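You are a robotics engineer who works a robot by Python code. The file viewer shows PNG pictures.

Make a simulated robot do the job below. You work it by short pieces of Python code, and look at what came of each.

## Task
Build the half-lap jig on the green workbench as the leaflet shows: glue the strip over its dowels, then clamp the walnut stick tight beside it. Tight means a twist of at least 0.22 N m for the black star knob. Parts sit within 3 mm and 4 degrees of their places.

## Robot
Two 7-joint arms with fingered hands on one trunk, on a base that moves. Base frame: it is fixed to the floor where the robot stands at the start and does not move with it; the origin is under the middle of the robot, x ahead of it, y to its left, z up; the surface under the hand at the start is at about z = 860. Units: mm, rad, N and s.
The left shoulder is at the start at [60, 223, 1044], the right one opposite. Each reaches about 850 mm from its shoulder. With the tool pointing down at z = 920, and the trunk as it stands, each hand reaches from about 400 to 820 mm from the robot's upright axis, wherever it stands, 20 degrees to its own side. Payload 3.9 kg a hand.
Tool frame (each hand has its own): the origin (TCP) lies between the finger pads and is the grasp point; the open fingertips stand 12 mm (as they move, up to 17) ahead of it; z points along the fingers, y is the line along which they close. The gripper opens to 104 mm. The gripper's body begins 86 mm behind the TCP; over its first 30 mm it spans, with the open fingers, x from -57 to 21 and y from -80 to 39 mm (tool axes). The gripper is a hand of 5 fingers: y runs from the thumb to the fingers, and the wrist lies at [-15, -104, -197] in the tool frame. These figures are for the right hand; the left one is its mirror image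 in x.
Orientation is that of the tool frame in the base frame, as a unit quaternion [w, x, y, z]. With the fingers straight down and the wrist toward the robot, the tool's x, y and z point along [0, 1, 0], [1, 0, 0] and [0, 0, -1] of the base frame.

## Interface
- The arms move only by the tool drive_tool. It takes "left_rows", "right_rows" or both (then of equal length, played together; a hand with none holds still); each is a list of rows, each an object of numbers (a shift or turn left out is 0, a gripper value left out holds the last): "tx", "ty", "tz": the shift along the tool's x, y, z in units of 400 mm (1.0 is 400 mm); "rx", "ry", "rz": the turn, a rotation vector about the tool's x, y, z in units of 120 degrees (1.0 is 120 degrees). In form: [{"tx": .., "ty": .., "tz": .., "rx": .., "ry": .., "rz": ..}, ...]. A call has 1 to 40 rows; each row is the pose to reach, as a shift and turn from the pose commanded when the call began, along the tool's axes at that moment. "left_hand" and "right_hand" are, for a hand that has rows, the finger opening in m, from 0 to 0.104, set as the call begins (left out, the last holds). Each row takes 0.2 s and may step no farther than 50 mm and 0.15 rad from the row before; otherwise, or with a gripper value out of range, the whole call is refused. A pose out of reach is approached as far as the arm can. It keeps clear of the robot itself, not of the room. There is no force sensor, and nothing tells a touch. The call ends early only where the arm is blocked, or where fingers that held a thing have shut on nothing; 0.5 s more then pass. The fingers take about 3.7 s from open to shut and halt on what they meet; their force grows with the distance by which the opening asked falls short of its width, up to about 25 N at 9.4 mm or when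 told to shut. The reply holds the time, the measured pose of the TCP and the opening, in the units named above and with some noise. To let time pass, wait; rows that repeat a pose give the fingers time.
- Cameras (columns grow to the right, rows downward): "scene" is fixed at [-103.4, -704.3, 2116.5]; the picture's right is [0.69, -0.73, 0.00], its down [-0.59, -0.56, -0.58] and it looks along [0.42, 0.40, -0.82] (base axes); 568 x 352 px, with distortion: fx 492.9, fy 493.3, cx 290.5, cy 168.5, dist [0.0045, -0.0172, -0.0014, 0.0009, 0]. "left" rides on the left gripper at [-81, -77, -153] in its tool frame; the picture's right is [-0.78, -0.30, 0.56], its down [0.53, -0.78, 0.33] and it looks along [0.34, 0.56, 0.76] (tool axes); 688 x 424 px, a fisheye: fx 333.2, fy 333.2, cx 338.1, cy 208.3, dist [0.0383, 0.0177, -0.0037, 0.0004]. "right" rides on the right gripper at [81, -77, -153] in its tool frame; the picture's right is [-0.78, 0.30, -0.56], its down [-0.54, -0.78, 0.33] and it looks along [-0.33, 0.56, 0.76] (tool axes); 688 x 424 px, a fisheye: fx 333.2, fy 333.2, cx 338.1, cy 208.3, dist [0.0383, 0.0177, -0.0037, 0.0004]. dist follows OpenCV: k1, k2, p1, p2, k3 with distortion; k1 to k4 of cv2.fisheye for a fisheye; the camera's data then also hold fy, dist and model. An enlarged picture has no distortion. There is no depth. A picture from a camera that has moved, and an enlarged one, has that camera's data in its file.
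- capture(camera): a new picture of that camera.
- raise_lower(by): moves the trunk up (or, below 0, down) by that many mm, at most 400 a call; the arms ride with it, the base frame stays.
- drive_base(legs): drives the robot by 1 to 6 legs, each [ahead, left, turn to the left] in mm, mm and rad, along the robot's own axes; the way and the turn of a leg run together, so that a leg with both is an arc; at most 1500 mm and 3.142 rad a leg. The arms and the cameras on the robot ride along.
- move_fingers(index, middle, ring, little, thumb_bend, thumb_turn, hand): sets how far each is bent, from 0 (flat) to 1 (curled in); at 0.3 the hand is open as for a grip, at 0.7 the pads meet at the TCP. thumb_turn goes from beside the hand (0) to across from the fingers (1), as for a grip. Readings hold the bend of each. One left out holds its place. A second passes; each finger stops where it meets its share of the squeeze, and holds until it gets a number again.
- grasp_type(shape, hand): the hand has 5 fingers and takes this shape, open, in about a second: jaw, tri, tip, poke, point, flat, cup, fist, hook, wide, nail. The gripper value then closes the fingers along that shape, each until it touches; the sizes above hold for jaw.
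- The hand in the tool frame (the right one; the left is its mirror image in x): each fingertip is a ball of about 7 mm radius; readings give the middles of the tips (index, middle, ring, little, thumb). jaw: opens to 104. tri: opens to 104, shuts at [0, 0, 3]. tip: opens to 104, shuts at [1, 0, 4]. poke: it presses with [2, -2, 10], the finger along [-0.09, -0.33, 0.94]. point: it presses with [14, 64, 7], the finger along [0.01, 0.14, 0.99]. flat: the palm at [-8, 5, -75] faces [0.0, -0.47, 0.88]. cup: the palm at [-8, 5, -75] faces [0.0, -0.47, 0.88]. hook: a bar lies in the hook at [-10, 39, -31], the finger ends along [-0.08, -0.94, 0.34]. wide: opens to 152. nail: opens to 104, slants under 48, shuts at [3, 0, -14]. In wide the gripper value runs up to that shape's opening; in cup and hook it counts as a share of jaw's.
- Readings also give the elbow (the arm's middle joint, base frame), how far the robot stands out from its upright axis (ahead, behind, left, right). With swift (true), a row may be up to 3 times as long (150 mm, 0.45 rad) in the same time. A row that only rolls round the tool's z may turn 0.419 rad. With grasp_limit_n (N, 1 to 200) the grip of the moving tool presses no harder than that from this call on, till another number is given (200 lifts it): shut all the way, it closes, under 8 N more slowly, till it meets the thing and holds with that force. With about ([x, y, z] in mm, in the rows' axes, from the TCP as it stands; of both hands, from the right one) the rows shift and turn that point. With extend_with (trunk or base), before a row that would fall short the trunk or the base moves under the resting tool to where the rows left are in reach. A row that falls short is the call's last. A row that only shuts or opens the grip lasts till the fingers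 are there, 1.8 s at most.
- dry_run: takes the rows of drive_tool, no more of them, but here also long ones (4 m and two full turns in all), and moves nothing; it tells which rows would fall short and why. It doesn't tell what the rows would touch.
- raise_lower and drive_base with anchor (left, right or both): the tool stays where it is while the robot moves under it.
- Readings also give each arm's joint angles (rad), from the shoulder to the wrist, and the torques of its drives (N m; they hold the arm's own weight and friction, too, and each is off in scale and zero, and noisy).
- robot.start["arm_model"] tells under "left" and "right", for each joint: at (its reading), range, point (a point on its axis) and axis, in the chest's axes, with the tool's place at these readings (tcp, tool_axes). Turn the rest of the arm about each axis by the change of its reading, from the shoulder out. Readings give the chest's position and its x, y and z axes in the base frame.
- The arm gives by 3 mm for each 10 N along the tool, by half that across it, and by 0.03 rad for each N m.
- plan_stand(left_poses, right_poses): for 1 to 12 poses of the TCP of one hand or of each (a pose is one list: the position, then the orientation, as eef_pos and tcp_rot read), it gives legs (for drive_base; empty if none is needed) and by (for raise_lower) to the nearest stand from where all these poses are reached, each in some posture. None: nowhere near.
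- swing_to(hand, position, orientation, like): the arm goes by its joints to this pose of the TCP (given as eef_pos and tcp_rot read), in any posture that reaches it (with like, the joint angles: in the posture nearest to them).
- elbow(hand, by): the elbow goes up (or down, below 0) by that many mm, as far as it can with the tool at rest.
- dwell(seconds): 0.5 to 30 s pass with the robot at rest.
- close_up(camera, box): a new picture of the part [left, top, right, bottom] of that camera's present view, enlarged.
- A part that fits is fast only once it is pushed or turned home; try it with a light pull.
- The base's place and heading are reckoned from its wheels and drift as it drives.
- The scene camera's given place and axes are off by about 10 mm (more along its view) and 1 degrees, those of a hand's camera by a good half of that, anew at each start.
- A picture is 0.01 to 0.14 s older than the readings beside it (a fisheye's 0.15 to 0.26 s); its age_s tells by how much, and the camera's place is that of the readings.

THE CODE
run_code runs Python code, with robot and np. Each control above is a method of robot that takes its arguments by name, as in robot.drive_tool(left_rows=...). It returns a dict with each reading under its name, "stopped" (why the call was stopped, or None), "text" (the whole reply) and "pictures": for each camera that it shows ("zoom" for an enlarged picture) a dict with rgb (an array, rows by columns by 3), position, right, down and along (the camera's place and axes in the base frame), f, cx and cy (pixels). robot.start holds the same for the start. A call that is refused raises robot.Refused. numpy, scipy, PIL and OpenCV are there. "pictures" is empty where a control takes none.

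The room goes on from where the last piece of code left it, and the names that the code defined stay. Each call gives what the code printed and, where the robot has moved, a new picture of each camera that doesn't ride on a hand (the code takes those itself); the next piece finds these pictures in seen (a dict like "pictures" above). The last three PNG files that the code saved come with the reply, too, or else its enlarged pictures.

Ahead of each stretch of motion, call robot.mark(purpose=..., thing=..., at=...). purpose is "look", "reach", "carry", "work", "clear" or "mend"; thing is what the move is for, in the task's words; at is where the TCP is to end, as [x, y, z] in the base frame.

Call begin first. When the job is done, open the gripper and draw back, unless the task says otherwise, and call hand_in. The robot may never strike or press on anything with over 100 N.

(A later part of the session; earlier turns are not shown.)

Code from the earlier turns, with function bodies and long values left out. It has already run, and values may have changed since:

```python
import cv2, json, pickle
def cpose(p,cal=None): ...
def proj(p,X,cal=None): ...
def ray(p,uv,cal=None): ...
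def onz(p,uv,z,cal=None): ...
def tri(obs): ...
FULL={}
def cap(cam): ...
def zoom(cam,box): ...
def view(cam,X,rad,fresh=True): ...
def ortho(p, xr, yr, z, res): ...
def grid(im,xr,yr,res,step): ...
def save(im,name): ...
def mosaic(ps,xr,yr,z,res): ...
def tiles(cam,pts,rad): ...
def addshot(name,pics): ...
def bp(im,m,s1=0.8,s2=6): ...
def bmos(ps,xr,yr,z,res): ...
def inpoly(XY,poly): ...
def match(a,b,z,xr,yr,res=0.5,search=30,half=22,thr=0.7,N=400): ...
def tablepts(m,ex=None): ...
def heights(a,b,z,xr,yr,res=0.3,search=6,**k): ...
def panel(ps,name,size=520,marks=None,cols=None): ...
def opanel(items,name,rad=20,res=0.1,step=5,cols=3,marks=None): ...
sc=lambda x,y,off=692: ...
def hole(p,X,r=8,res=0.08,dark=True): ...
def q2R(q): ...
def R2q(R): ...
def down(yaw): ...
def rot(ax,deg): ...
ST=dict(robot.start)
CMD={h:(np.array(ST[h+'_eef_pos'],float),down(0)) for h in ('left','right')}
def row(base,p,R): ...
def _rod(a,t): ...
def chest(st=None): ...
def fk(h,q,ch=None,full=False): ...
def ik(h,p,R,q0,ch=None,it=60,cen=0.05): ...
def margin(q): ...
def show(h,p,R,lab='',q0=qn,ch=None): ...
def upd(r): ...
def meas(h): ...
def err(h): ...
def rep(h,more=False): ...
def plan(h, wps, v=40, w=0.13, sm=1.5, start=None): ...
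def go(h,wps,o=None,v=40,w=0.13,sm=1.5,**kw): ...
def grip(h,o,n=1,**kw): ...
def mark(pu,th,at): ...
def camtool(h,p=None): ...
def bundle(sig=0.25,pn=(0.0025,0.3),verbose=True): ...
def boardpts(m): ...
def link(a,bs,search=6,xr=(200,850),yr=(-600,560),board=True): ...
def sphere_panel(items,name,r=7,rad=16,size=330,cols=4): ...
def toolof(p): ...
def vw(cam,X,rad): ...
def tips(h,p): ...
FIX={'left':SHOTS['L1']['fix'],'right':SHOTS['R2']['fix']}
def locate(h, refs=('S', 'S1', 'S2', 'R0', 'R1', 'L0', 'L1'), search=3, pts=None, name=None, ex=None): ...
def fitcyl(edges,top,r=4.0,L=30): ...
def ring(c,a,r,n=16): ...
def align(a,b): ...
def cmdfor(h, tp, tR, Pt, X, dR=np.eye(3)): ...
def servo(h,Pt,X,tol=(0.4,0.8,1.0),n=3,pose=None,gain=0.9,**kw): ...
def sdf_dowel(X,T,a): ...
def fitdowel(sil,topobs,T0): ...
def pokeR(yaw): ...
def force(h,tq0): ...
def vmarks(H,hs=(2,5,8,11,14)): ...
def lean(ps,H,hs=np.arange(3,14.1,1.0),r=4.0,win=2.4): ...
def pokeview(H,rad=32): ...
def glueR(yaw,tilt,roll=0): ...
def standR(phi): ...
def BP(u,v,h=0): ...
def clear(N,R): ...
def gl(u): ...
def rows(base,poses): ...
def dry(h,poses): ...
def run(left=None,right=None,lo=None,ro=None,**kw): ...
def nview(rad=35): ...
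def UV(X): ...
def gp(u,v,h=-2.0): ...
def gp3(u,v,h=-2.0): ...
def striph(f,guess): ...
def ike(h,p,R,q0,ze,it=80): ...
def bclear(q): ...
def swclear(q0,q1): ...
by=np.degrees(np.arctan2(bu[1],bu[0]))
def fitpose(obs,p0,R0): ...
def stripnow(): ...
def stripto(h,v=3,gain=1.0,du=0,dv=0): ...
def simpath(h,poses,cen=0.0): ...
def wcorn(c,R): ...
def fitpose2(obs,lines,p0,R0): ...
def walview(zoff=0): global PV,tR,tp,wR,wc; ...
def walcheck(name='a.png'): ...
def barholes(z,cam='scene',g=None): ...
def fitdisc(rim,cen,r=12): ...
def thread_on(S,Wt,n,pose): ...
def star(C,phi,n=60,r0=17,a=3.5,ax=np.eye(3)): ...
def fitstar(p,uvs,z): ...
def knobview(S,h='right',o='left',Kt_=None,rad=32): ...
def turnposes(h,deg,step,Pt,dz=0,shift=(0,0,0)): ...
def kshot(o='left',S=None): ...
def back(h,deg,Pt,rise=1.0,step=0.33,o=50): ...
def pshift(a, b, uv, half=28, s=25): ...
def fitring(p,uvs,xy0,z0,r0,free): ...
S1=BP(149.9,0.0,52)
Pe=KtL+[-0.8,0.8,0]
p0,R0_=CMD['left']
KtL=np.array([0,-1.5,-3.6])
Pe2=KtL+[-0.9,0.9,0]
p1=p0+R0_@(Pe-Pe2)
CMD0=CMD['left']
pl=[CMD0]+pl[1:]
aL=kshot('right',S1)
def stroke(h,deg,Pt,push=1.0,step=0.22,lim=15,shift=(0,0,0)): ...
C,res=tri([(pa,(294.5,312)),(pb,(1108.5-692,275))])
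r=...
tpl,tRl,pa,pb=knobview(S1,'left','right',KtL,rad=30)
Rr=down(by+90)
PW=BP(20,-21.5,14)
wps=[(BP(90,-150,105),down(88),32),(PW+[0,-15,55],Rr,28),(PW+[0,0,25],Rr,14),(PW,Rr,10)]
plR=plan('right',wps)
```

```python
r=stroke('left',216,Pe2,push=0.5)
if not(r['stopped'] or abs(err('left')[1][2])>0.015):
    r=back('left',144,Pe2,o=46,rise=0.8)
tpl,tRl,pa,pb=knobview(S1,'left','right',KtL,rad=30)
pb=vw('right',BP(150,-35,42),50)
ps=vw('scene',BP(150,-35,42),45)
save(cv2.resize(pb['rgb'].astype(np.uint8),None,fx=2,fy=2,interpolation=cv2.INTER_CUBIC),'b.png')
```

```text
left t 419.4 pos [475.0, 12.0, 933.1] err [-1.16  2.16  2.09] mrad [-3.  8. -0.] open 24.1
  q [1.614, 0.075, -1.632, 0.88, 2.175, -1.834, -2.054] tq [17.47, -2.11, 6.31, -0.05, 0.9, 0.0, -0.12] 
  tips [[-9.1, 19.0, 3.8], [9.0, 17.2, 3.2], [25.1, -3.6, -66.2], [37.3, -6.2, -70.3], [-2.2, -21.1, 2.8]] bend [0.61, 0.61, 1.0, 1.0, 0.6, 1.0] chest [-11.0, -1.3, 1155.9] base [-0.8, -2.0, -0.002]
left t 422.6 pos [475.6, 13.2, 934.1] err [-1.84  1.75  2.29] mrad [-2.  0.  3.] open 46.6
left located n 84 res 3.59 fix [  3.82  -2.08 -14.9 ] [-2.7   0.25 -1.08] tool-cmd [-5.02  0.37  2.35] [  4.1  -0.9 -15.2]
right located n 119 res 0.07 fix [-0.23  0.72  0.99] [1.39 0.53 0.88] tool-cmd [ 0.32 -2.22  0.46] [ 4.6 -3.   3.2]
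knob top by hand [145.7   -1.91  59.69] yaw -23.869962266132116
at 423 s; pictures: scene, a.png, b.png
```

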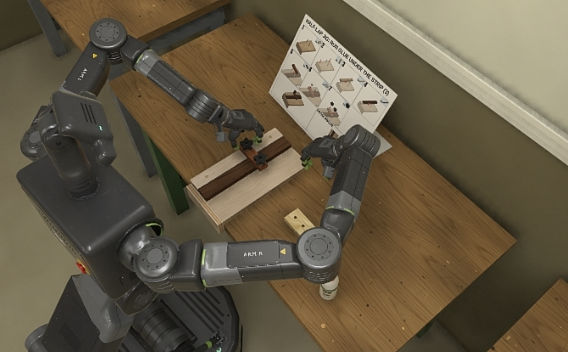

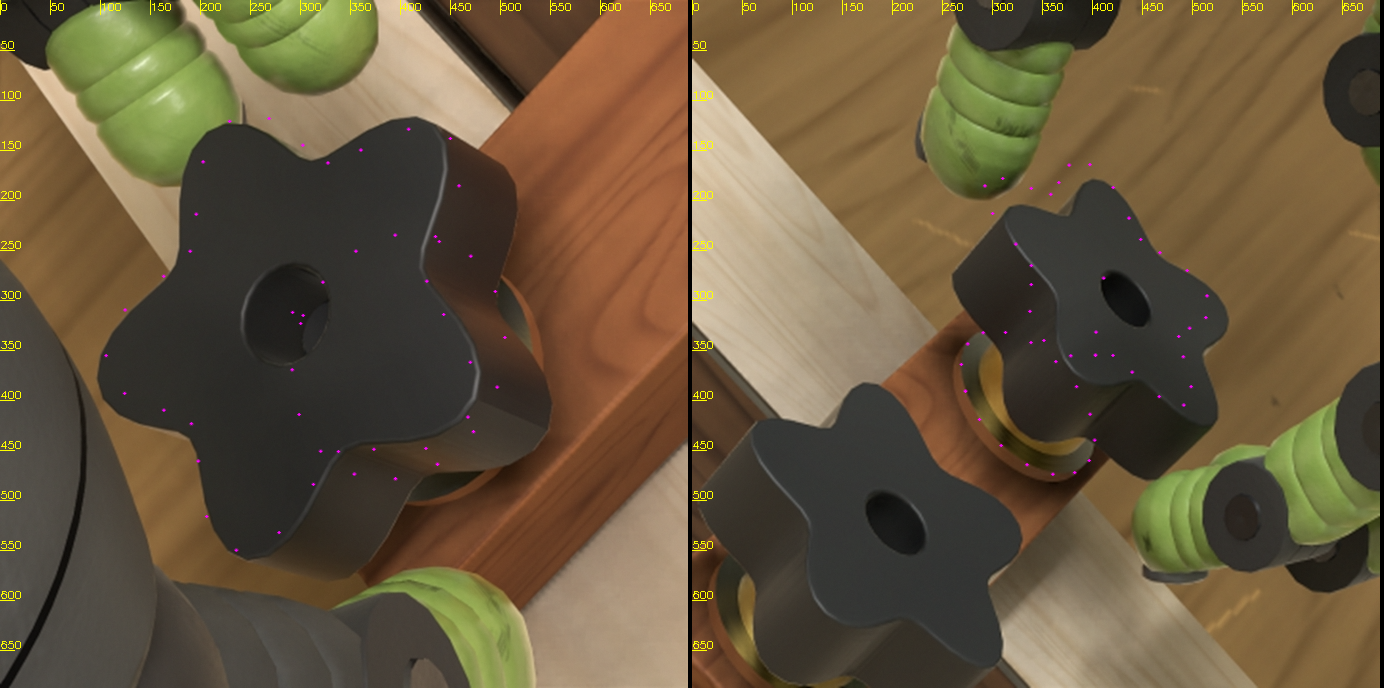

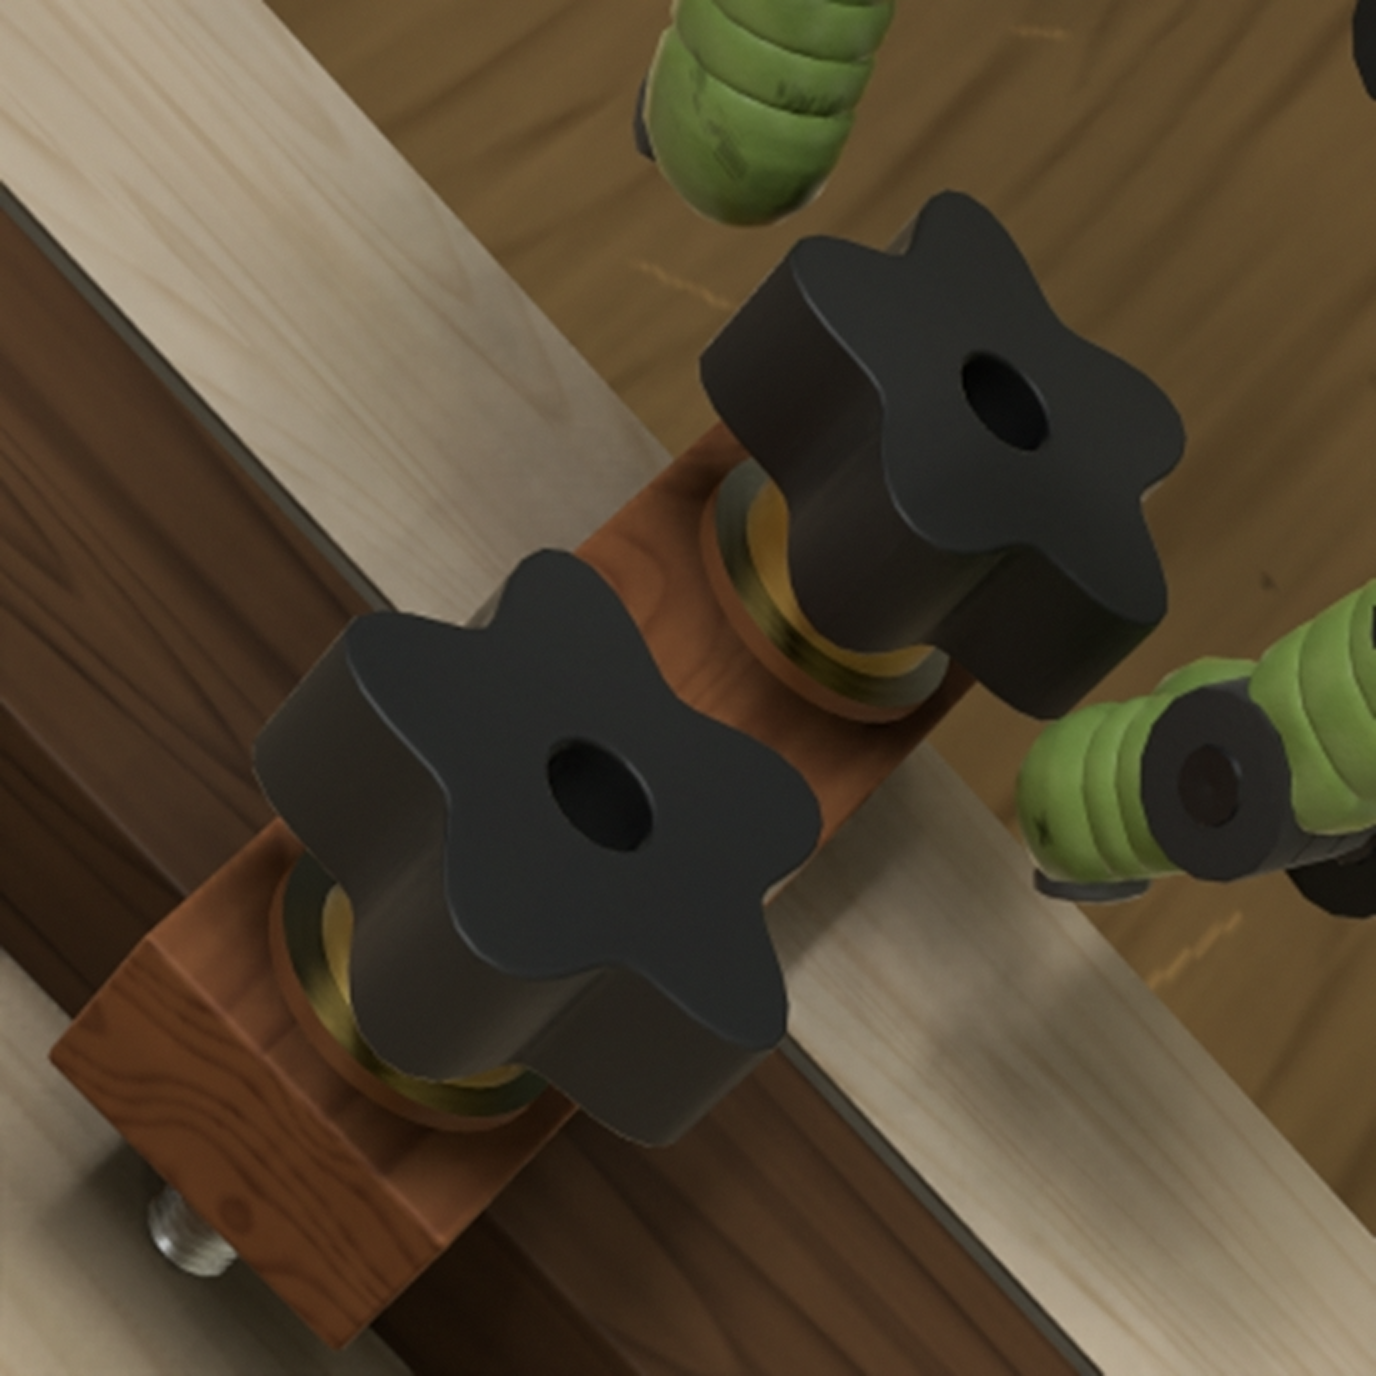

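```python
r=stroke('left',144,Pe2,push=0.3)
print(err('left'))
wps=[(BP(55,-165,100),down(88),34),(PW+[0,-18,52],Rr,30),(PW+[0,0,24],Rr,14)]
plR=plan('right',wps);print(len(plR));simpath('right',plR);simpath('right',plR,cen=0.005);dry('right',wps)
if not(r['stopped'] or abs(err('left')[1][2])>0.012):
    plL=[CMD['left']]+turnposes('left',-72,0.25,Pe2,shift=(0,0,0.3))
    mark('reach','walnut stick',PW)
    r=run(left=plL,right=[CMD['right']]+plR,lo=46,ro=104);rep('left');rep('right',True);print(ST['right_elbow'])
    tp,tR=locate('right',search=7);print(UV(tp))
    mk=[BP(u,v,18) for u in (-45,0,20,40,60) for v in (21,-21,-61)]+[BP(0,0,18)]
    panel([vw('right',PW,75),FULL['right']],'a.png',marks=mk)
```

```text
left t 426.7 pos [473.7, 13.5, 933.3] err [-2.46  3.66  2.39] mrad [-5. -1.  4.] open 26.6
  q [1.607, 0.086, -1.613, 0.895, 2.154, -1.831, -2.042] tq [16.85, -2.64, 5.92, -0.03, 0.65, 0.45, -0.19] 
  tips [[-8.4, 18.2, 2.7], [8.7, 20.2, 3.9], [25.3, -4.1, -66.3], [37.6, -5.6, -70.2], [-1.2, -20.8, 2.5]] bend [0.62, 0.59, 1.0, 1.0, 0.59, 1.0] chest [-11.3, -0.4, 1154.5] base [-0.8, -2.0, -0.002]
(array([-2.46,  3.66,  2.39]), array([-0.01, -0.  ,  0.  ]))
14
elbow z 1175.0 end [ 308. -389. 1182.] m 0.40 {'hand': 205, 'wrist': 220, 'fore': 124, 'upper': 124, 'cam': 205, 'elbow': 109}
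elbow z 1144.0 end [ 306. -395. 1144.] m 0.40 {'hand': 205, 'wrist': 220, 'fore': 103, 'upper': 96, 'cam': 205, 'elbow': 79}
left t 431.7 pos [476.9, 13.6, 932.3] err [-0.48  3.42  1.08] mrad [-0.  3. -1.] open 45.6
right t 431.7 pos [344.2, 8.3, 916.9] err [ 0.33 -0.92  0.84] mrad [ 2.  2. -3.] open 95.1
  q [1.742, 0.597, -1.827, 2.121, 1.485, -0.714, 0.11] tq [17.67, 0.48, 9.04, -0.02, -0.09, 0.95, -0.02] 
  tips [[8.5, 58.1, 2.5], [-8.2, 59.2, 4.3], [-25.2, -6.9, -55.2], [-37.8, -7.4, -61.3], [0.2, -59.0, 0.8]] bend [0.31, 0.3, 0.95, 0.96, 0.35, 0.97] chest [-11.6, -1.3, 1153.3] base [-0.8, -2.0, -0.002]
[308.1, -389.6, 1178.7]
right located n 78 res 0.10 fix [ 1.72 -0.03 -0.5 ] [1.28 0.36 1.56] tool-cmd [ 0.82 -1.27  0.63] [ 2.3 -0.  -3. ]
[ 20.98 -22.66  38.63]
at 437 s; pictures: scene, a.png
```

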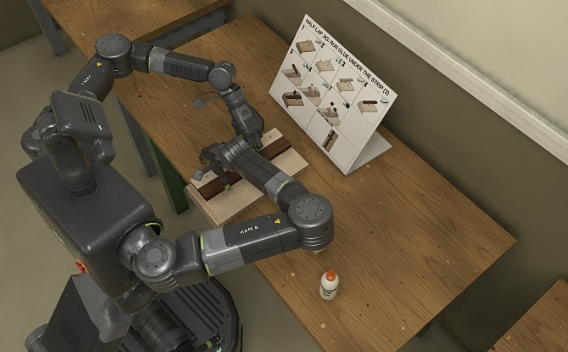

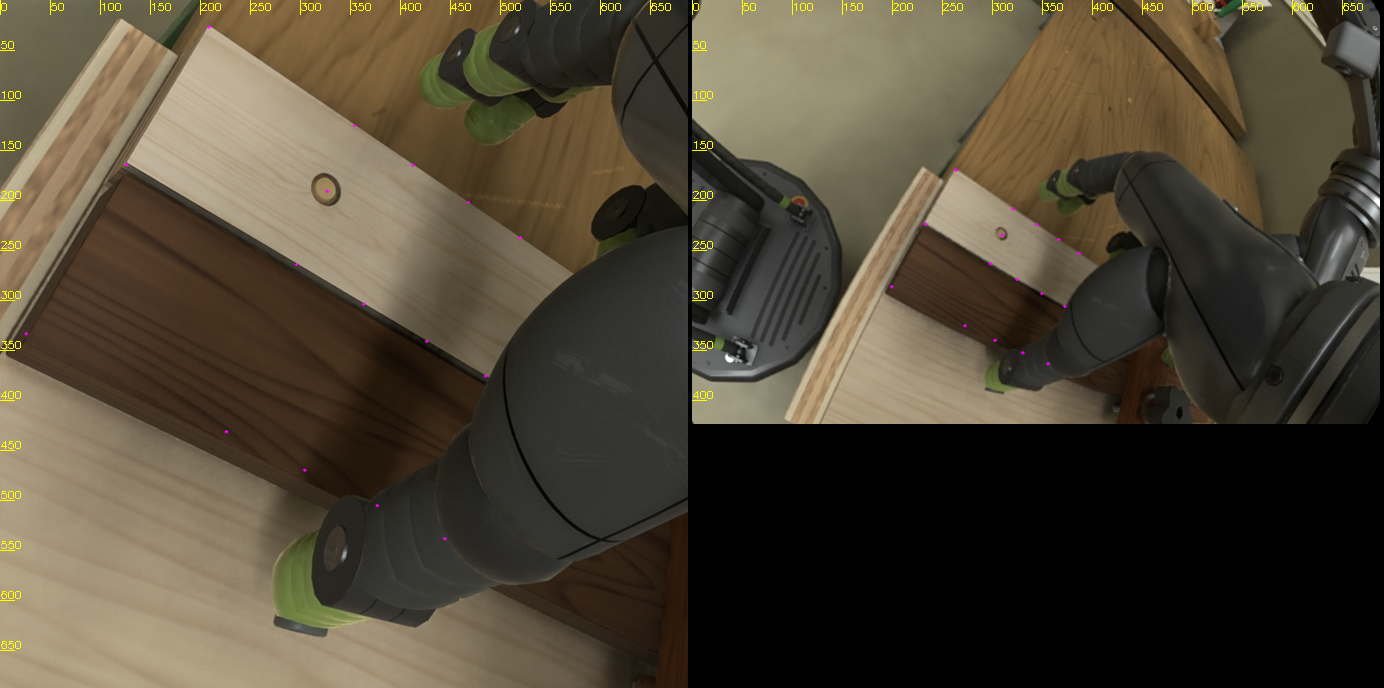

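```python
p,Rn=cmdfor('right',tp,tR,[0,0,0],BP(20,-21,13.5))
mark('work','walnut stick',p)
go('right',[(p,Rn)],v=9)
tq0=np.array(ST['right_joint torques'])
grip('right',0,1,grasp_limit_n=10);rep('right',True);print(force('right',tq0))
tp,tR=locate('right',search=7);print(UV(tp));locate('left',search=7)
mk=[BP(u,v,18) for u in (-45,0,20,40,60,200,240,275) for v in (21,-21,-61)]+[BP(0,0,18),BP(240,0,18)]
panel([vw('right',PW,75),vw('scene',BP(250,-25,18),45)],'a.png',marks=mk)
```

```text
right t 438.5 pos [343.1, 9.4, 891.4] err [-0.01 -1.59  0.47] mrad [ 2.  4. -3.] open 95.1
right t 444.0 pos [343.3, 9.9, 891.5] err [ 0.19 -1.09  0.57] mrad [ 2.  2. -3.] open 83.3
right t 444.0 pos [343.3, 9.9, 891.5] err [ 0.19 -1.09  0.57] mrad [ 2.  2. -3.] open 83.3
  q [1.688, 0.583, -1.855, 2.105, 1.403, -0.688, 0.133] tq [17.49, 0.27, 8.59, 0.32, 0.01, 0.64, 0.0] 
  tips [[9.3, 44.6, 4.6], [-7.9, 45.7, 3.6], [-24.6, -4.6, -66.4], [-37.3, -5.0, -70.3], [0.2, -46.1, 3.9]] bend [0.4, 0.4, 1.0, 1.0, 0.37, 0.99] chest [-11.4, -0.9, 1153.3] base [-0.8, -2.0, -0.002]
[-1.   -1.97  0.71]
right located n 58 res 0.07 fix [ 0.81  1.3  -0.68] [0.64 0.19 0.36] tool-cmd [ 1.23 -0.85  0.46] [ 0.5  0.7 -3.2]
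[ 20.34 -20.52  13.33]
left located n 161 res 0.09 fix [2.09 1.28 1.37] [-0.22  1.22  0.06] tool-cmd [-2.79  2.06  0.28] [-2.5  1.9 -0.8]
at 455 s; pictures: scene, a.png
```

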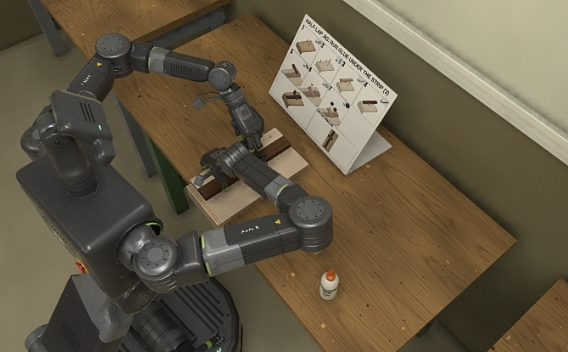

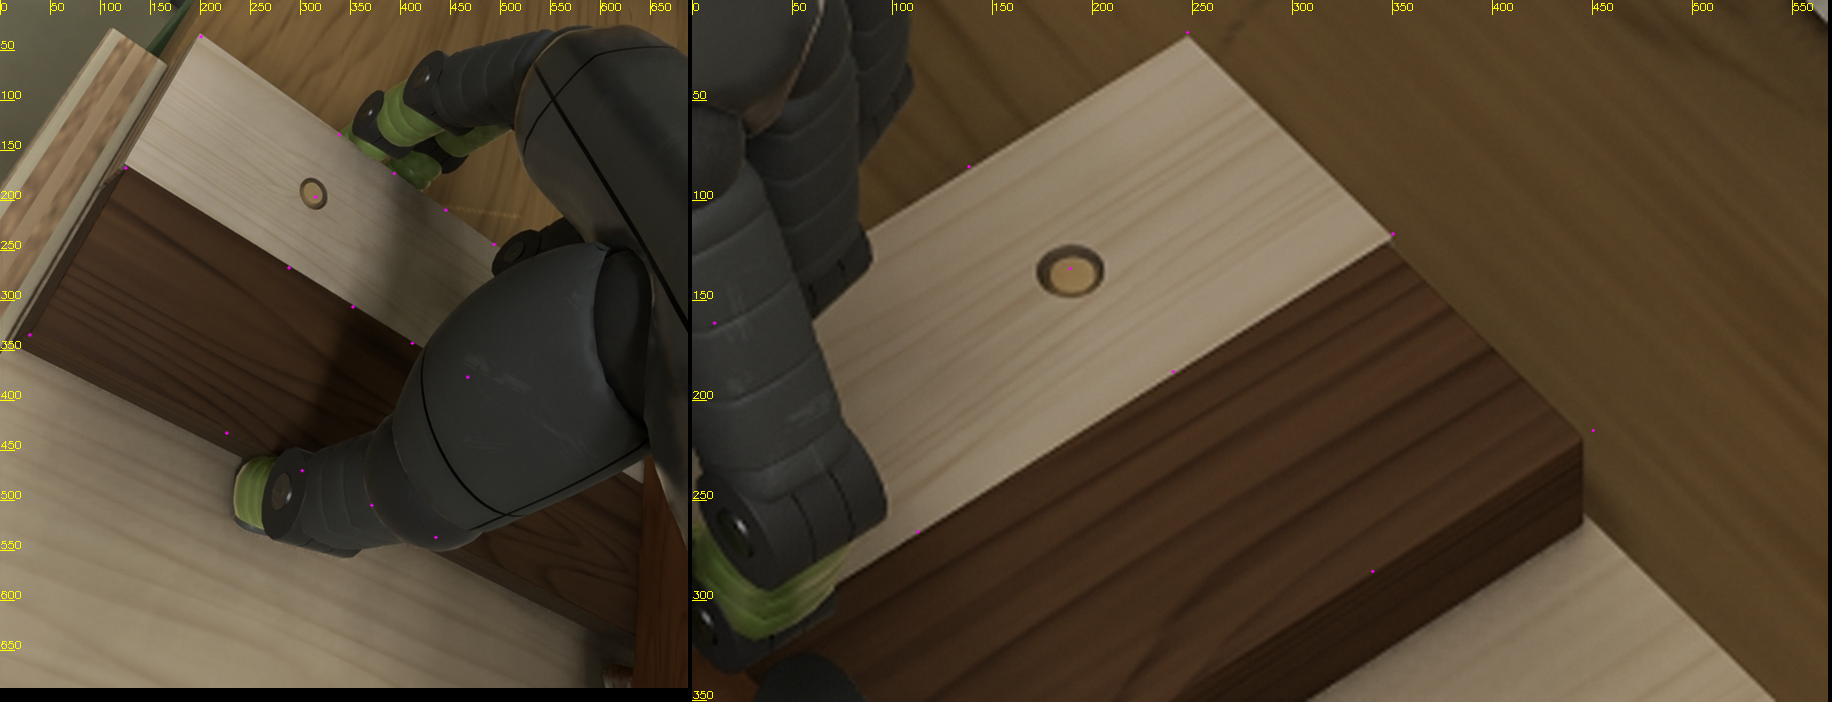

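```python
def tqavg(h,n=4):
    T=[ST[h+'_joint torques']]
    for i in range(n):
        r=robot.capture(camera='scene')
        k=h+'_joint torques'
        if k in r: T.append(r[k])
    return np.mean(T,0),np.std(T,0),len(T)
def wr(h):
    p,R,pts,axs=fk(h,ST[h+'_joint angles'],full=True);return R.T@axs[6],R.T@np.cross(axs[6],(p-pts[6])/1000)
print(wr('left'),tqavg('left'))
r=stroke('left',30,Pe2,push=0.3,step=0.15)
print(tqavg('left'))
def handknob(h,K):
    f=cap(h);FIX[h]=np.zeros(6);f['fix']=FIX[h];tp,tR=toolof(f);Xc=tp+tR@K;p=vw(h,Xc-[0,0,8],30)
    return p,list(star(Xc,np.degrees(np.arctan2(tR[1,1],tR[0,1])),30))
pa,mk=handknob('left',KtL);panel([pa],'a.png',marks=mk)
```

```text
(array([-0. , -0.6, -0.8]), array([-0.04,  0.01, -0.01])) (array([15.31, -0.93,  8.05, -0.38,  0.37,  0.59,  0.  ]), array([0., 0., 0., 0., 0., 0., 0.]), 1)
left t 461.2 pos [475.7, 12.7, 931.6] err [-1.23  2.86  0.81] mrad [-6.  0. -0.] open 26.1
  q [1.597, 0.342, -1.602, 1.237, 2.194, -1.356, -1.375] tq [17.74, -1.68, 8.43, -0.13, 0.8, 0.61, -0.07] 
  tips [[-8.9, 18.2, 3.4], [8.8, 20.6, 4.0], [25.0, -4.7, -65.5], [36.7, -5.1, -70.8], [-1.7, -20.7, 3.1]] bend [0.61, 0.59, 1.0, 1.0, 0.6, 1.0] chest [-12.7, 0.2, 1155.6] base [-0.8, -2.0, -0.002]
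(array([17.74, -1.68,  8.43, -0.13,  0.8 ,  0.61, -0.07]), array([0., 0., 0., 0., 0., 0., 0.]), 1)
at 464 s; pictures: scene, a.png
```

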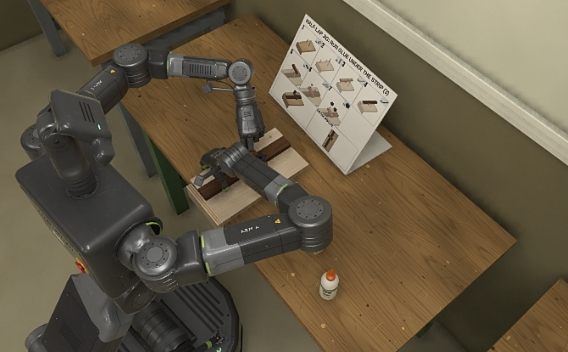

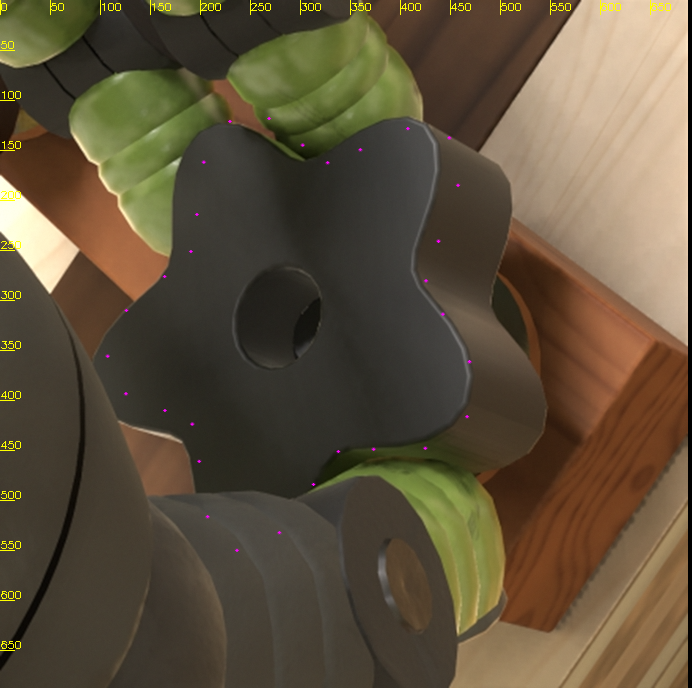

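```python
def wrench(h,tq0):
    p,R,pts,axs=fk(h,ST[h+'_joint angles'],full=True);J=np.c_[np.cross(axs,(p-pts)/1000)@R,axs@R];w=1/np.array([1,1,.7,.7,.2,.2,.05])
    A=np.r_[J*w[:,None],np.diag(1/np.array([8,8,8,.08,.08,2]))];b=np.r_[(np.array(ST[h+'_joint torques'])-tq0)*w,np.zeros(6)]
    return np.linalg.lstsq(A,b,rcond=None)[0]
def nudge(h,deg,Pt,**kw):
    pl=turnposes(h,deg,0.12,Pt,dz=-1.5*deg/360);mark('work','black star knob',pl[-1][0]);r=run(**{h:pl},**kw);rep(h,True)
    print('  yaw',np.degrees(np.arctan2(CMD[h][1][1,1],CMD[h][1][0,1])).round(1),'wrench',wrench(h,tq0),r['stopped']);return r
tq0=np.array(ST['left_joint torques']);P=[pa]
for k in range(2):
    r=nudge('left',21,Pe2);pa,mk=handknob('left',KtL);P.append(pa)
    if r['stopped'] or ST['left_joint torques'][6]<-0.25 or err('left')[1][2]>0.009: break
panel([P[0],pa],'a.png',marks=mk)
```

```text
left t 465.9 pos [475.3, 12.7, 931.5] err [-1.25  2.93  0.8 ] mrad [0. 2. 4.] open 26.0
  q [1.585, 0.208, -1.574, 1.045, 2.183, -1.621, -1.703] tq [18.68, -1.8, 7.73, 0.2, 0.85, 0.49, -0.14] 
  tips [[-8.9, 18.2, 3.4], [8.1, 21.4, 4.3], [25.0, -4.7, -65.5], [36.7, -5.1, -70.8], [0.8, -21.4, 2.7]] bend [0.62, 0.59, 1.0, 1.0, 0.6, 1.0] chest [-12.6, -0.1, 1155.6] base [-0.8, -2.0, -0.002]
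  yaw -146.0 wrench [-0.34  0.07 -0.29  0.   -0.    0.11] None
left t 468.4 pos [475.9, 12.6, 930.5] err [-0.26  2.76 -0.11] mrad [-0.  3.  3.] open 27.0
  q [1.604, 0.075, -1.609, 0.883, 2.149, -1.84, -2.044] tq [17.45, -2.27, 6.09, 0.39, 0.8, -0.12, -0.08] 
  tips [[-9.9, 18.2, 3.5], [9.2, 21.1, 3.8], [25.0, -4.7, -65.5], [36.7, -5.1, -70.8], [-0.6, -21.1, 2.3]] bend [0.62, 0.6, 1.0, 1.0, 0.59, 1.0] chest [-11.6, -0.9, 1152.8] base [-0.8, -2.0, -0.002]
  yaw -167.0 wrench [-2.82  2.52  1.89  0.01 -0.01  0.16] None
at 470 s; pictures: scene, a.png
```

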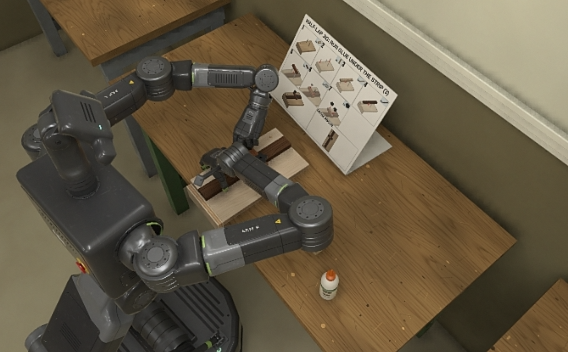

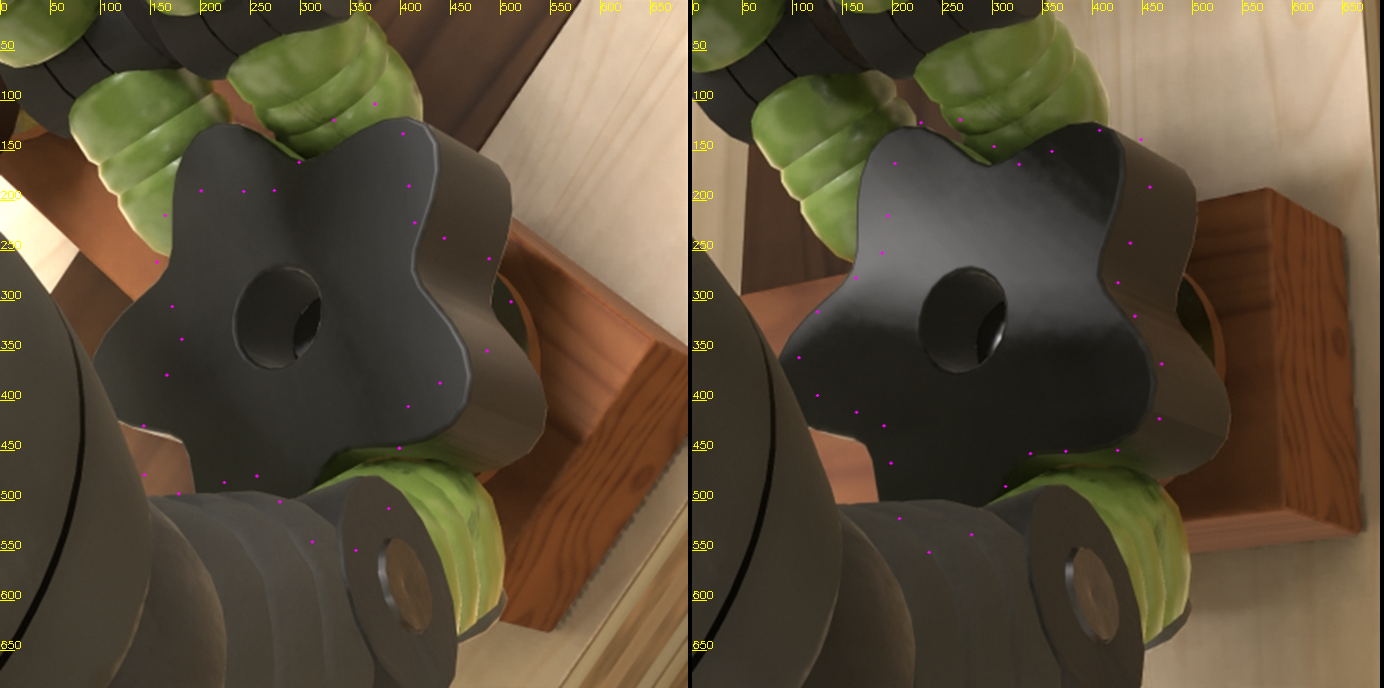

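```python
def rect(h,K,res=0.1,rad=30):
    f=cap(h);FIX[h]=np.zeros(6);f['fix']=FIX[h];tp,tR=toolof(f);p=vw(h,tp+tR@K,28);tp,tR=toolof(p) if False else (tp,tR)
    g=np.arange(-rad,rad,res);X,Y=np.meshgrid(-g,-g);Pt=np.c_[X.ravel()+K[0],Y.ravel()+K[1],np.full(X.size,K[2])]
    uv=proj(p,tp+Pt@tR.T).astype(np.float32).reshape(X.shape+(2,))
    return cv2.remap(p['rgb'].astype(np.uint8),uv[...,0],uv[...,1],cv2.INTER_CUBIC)
def starfit(im,res=0.1,rad=30):
    L=np.log(cv2.GaussianBlur(im.astype(np.float32),(0,0),1.5)+12);gx=cv2.Sobel(L,cv2.CV_32F,1,0);gy=cv2.Sobel(L,cv2.CV_32F,0,1)
    G=np.minimum(np.sqrt((gx**2+gy**2).sum(2)),0.9);G=cv2.GaussianBlur(G,(0,0),1.5)
    from scipy.ndimage import map_coordinates as mc
    from scipy.optimize import minimize
    t=np.arange(200)*2*np.pi/200
    def pts(x):
        r=(17.2+3.55*np.cos(5*t))*x[3];a=t+np.radians(x[2]);return np.c_[(rad+x[0]-r*np.sin(a))/res,(rad-x[1]-r*np.cos(a))/res]
    def c(x): q=pts(x);return -mc(G,[q[:,1],q[:,0]],order=1).mean()
    best=min(((c([a,b,ph,1]),a,b,ph) for a in np.arange(-4,4.1,0.5) for b in np.arange(-5,4.1,0.5) for ph in np.arange(-10,26,2.5)))
    s=minimize(c,list(best[1:])+[1],method='Nelder-Mead',options=dict(initial_simplex=np.array(list(best[1:])+[1])+np.r_[np.zeros((1,4)),np.diag([.3,.3,1,.01])],xatol=0.005))
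    o=im.copy()
    for q in pts(s.x)[::4]: cv2.circle(o,(int(q[0]),int(q[1])),1,(255,0,255),-1)
    print('  knob in hand: dx %.2f dy %.2f lag(ccw) %.2f scale %.3f score %.2f'%(*s.x,-s.fun));return s.x,o
x,o0=starfit(rect('left',KtL))
back('left',72,Pe2,o=46,rise=0.3,step=0.25)
r=stroke('left',24,Pe2,push=0.3,step=0.13);tq0=np.array(ST['left_joint torques'])
x,o1=starfit(rect('left',KtL))
save(np.hstack([o0,o1]),'a.png')
```

```text
knob in hand: dx -2.80 dy 0.44 lag(ccw) 4.78 scale 1.016 score 0.61
left t 475.6 pos [475.3, 13.9, 932.2] err [-2.08  3.72  1.28] mrad [-1. -1. -3.] open 46.2
left t 478.6 pos [475.3, 14.0, 931.9] err [-1.74  4.11  1.38] mrad [-0.  5.  5.] open 28.2
  q [1.611, 0.38, -1.614, 1.3, 2.185, -1.278, -1.265] tq [16.47, -1.73, 7.8, -0.18, 0.54, 0.67, 0.0] 
  tips [[-7.7, 18.7, 3.4], [9.7, 22.2, 4.5], [24.9, -5.0, -64.8], [37.2, -5.3, -70.5], [-0.4, -21.3, 2.9]] bend [0.61, 0.58, 1.0, 1.0, 0.6, 1.0] chest [-11.5, 0.4, 1152.9] base [-0.8, -2.0, -0.002]
  knob in hand: dx -2.21 dy 0.78 lag(ccw) 4.93 scale 1.011 score 0.64
at 480 s; pictures: scene, a.png
```

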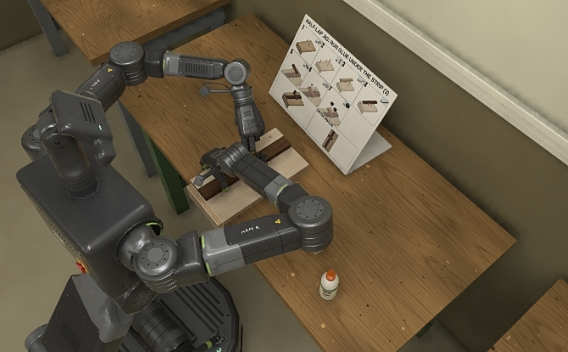

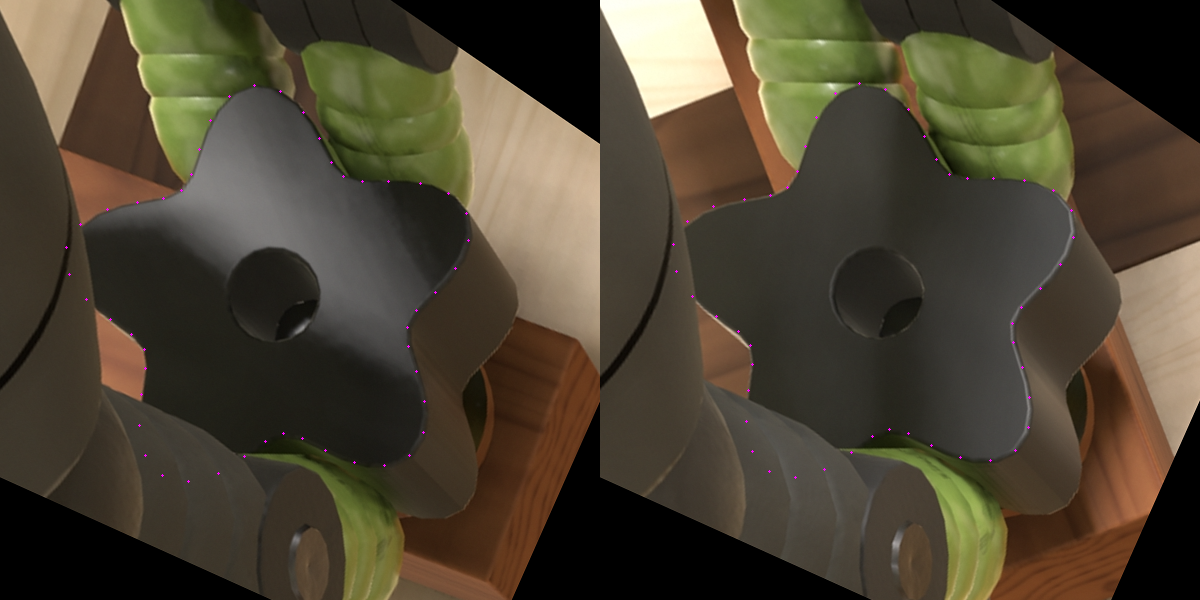

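```python
O=[o1];lag0=x[2]
for k in range(2):
    r=nudge('left',24,Pe2);x,o=starfit(rect('left',KtL));O.append(o)
    if r['stopped'] or ST['left_joint torques'][6]<-0.25 or err('left')[1][2]>0.010 or x[2]-lag0>1: break
save(np.hstack(O),'a.png')
```

```text
left t 481.7 pos [474.5, 13.0, 930.9] err [-2.1   3.23  0.48] mrad [-4.  1.  5.] open 27.2
  q [1.592, 0.229, -1.592, 1.07, 2.203, -1.578, -1.665] tq [15.8, -2.15, 6.66, -0.24, 0.55, 0.62, -0.13] 
  tips [[-9.2, 18.0, 2.4], [9.7, 22.2, 4.5], [24.9, -5.0, -64.8], [37.3, -4.3, -70.6], [-0.6, -20.5, 3.0]] bend [0.62, 0.59, 1.0, 1.0, 0.6, 1.0] chest [-13.0, -0.1, 1155.1] base [-0.8, -2.0, -0.002]
  yaw -143.0 wrench [-0.04  0.65  1.95 -0.01  0.    0.15] None
  knob in hand: dx -2.53 dy 1.06 lag(ccw) 4.74 scale 1.016 score 0.56
left t 484.3 pos [474.8, 13.1, 931.1] err [-1.36  3.26  0.79] mrad [1. 4. 1.] open 26.4
  q [1.592, 0.068, -1.592, 0.869, 2.129, -1.848, -2.04] tq [16.52, -3.13, 6.08, 0.46, 1.03, 0.29, -0.16] 
  tips [[-9.2, 18.0, 2.4], [10.8, 22.1, 4.0], [24.9, -5.0, -64.8], [37.3, -4.3, -70.6], [-0.6, -20.5, 3.0]] bend [0.62, 0.59, 1.0, 1.0, 0.6, 1.0] chest [-12.5, -0.2, 1155.1] base [-0.8, -2.0, -0.002]
  yaw -167.0 wrench [-0.41  3.02  0.99 -0.   -0.    0.25] None
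  knob in hand: dx -2.29 dy 1.06 lag(ccw) 5.81 scale 1.013 score 0.62
at 485 s; pictures: scene, a.png
```

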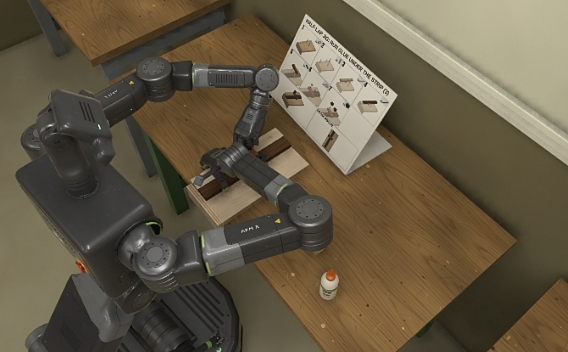

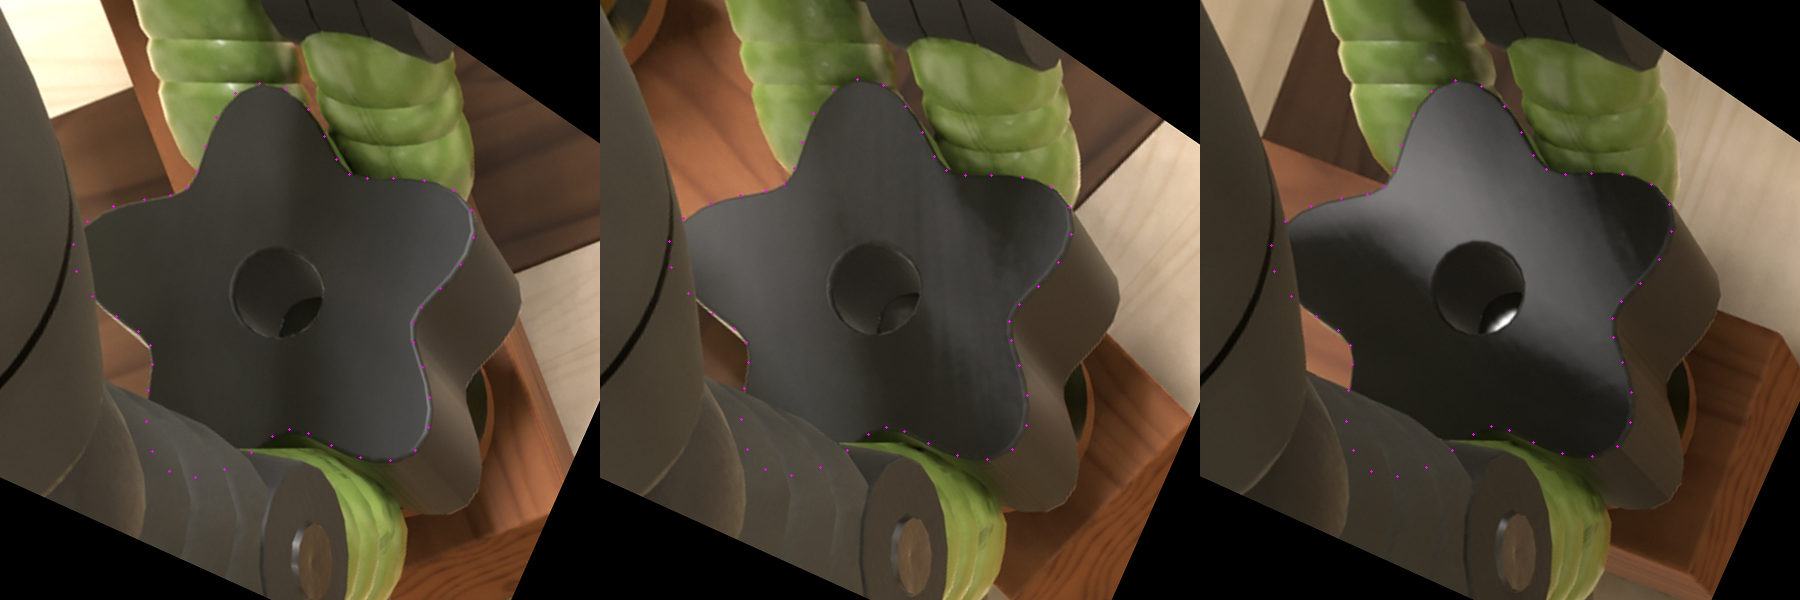

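```python
back('left',72,Pe2,o=46,rise=0.3,step=0.25)
tq0=np.array(ST['left_joint torques']);print(tq0);x,o0=starfit(rect('left',KtL))
r=stroke('left',20,Pe2,push=0.3,step=0.12,lim=20);print(wrench('left',tq0))
x,o1=starfit(rect('left',KtL))
save(np.hstack([o0,o1]),'a.png')
```

```text
left t 489.0 pos [475.7, 13.5, 932.1] err [-1.68  3.32  1.48] mrad [-1.  1.  1.] open 45.9
[15.48 -1.12  8.33 -0.44  0.46  0.53 -0.01]
  knob in hand: dx -1.18 dy 1.55 lag(ccw) 4.81 scale 1.009 score 0.73
left t 492.5 pos [475.4, 12.7, 930.2] err [-1.7   2.77 -0.03] mrad [-3.  3.  1.] open 26.4
  q [1.599, 0.401, -1.606, 1.335, 2.155, -1.232, -1.196] tq [15.58, -1.27, 6.86, 0.19, 0.31, 0.34, 0.02] 
  tips [[-9.9, 18.0, 2.9], [7.5, 21.7, 3.9], [25.4, -5.5, -65.3], [36.8, -6.3, -69.9], [-0.2, -21.2, 2.3]] bend [0.62, 0.59, 1.0, 1.0, 0.6, 1.0] chest [-12.8, -0.2, 1154.8] base [-0.8, -2.0, -0.002]
[-0.87 -0.01  1.85  0.01  0.   -0.02]
  knob in hand: dx -2.62 dy 0.94 lag(ccw) 4.58 scale 1.014 score 0.63
at 494 s; pictures: scene, a.png
```

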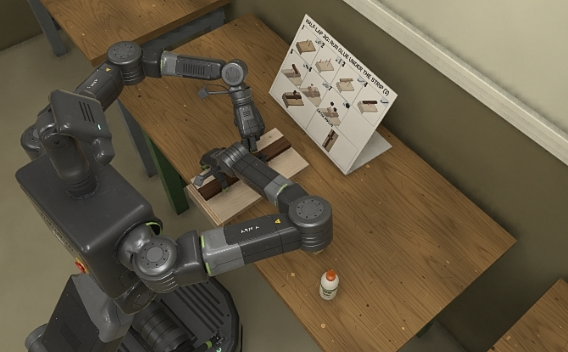

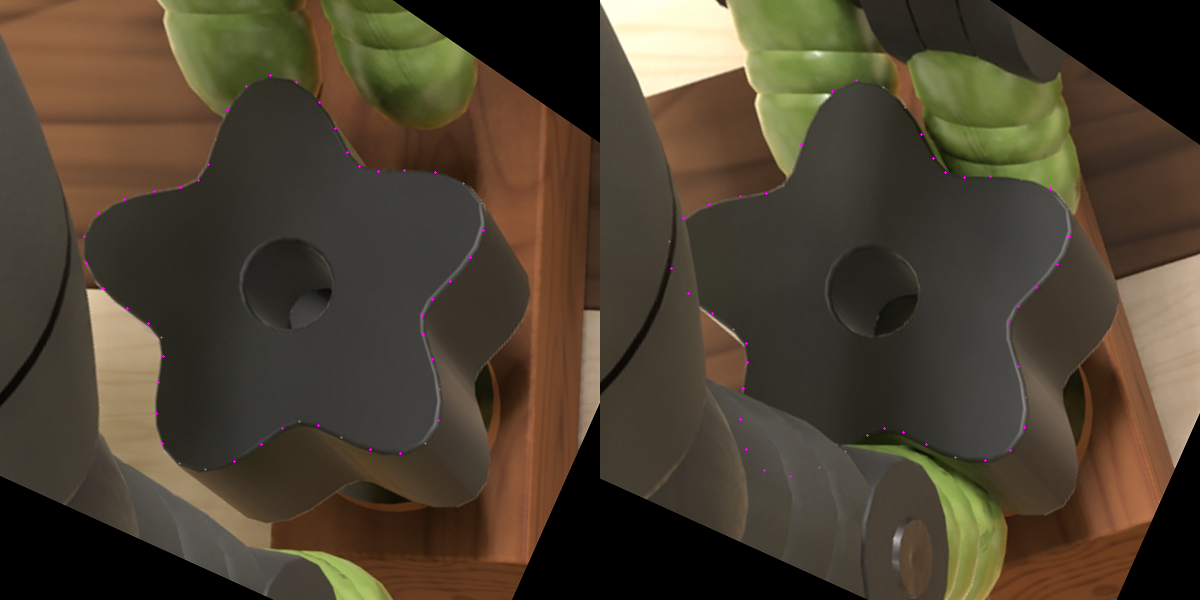

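```python
O=[o1];lag0=x[2]
for k in range(2):
    r=nudge('left',26,Pe2);x,o=starfit(rect('left',KtL));O.append(o)
    if r['stopped'] or ST['left_joint torques'][6]<-0.25 or err('left')[1][2]>0.010 or x[2]-lag0>1.3: break
save(np.hstack(O),'a.png')
locate('right',search=7)
panel([vw('right',BP(150,-70,40),30),vw('scene',BP(150,-25,42),50)],'b.png')
```

```text
left t 495.4 pos [475.1, 13.2, 930.3] err [-1.54  3.42  0.17] mrad [-3.  5.  1.] open 25.0
  q [1.583, 0.243, -1.576, 1.089, 2.192, -1.564, -1.627] tq [17.12, -1.51, 6.92, 0.7, 0.63, 0.12, -0.01] 
  tips [[-9.4, 17.2, 3.2], [7.5, 21.7, 3.9], [25.1, -3.8, -65.8], [36.9, -6.2, -71.2], [-0.2, -21.2, 2.3]] bend [0.63, 0.59, 1.0, 1.0, 0.6, 1.0] chest [-12.6, -0.4, 1154.8] base [-0.8, -2.0, -0.002]
  yaw -141.0 wrench [-1.75  0.85 -0.46  0.02 -0.01  0.1 ] None
  knob in hand: dx -3.04 dy 0.68 lag(ccw) 4.22 scale 1.019 score 0.58
left t 498.0 pos [474.9, 13.8, 930.7] err [-1.26  3.96  0.69] mrad [-2.  7.  4.] open 25.6
  q [1.597, 0.073, -1.602, 0.876, 2.142, -1.843, -2.044] tq [17.03, -2.09, 5.68, 0.08, 0.72, -0.17, 0.03] 
  tips [[-8.4, 16.5, 2.8], [10.0, 21.4, 3.8], [25.1, -3.8, -65.8], [36.9, -6.2, -71.2], [-0.2, -21.2, 2.3]] bend [0.63, 0.59, 1.0, 1.0, 0.59, 1.0] chest [-11.9, -0.2, 1155.4] base [-0.8, -2.0, -0.002]
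  yaw -167.0 wrench [-2.34  2.51 -0.13  0.01 -0.02  0.11] None
  knob in hand: dx -2.28 dy 0.18 lag(ccw) 4.73 scale 1.013 score 0.62
right located n 67 res 0.08 fix [ 1.92  0.34 -1.17] [1.08 0.38 1.39] tool-cmd [ 1.21 -0.6  -0.24] [ 2.9 -0.1 -3. ]
at 505 s; pictures: scene, a.png, b.png
```

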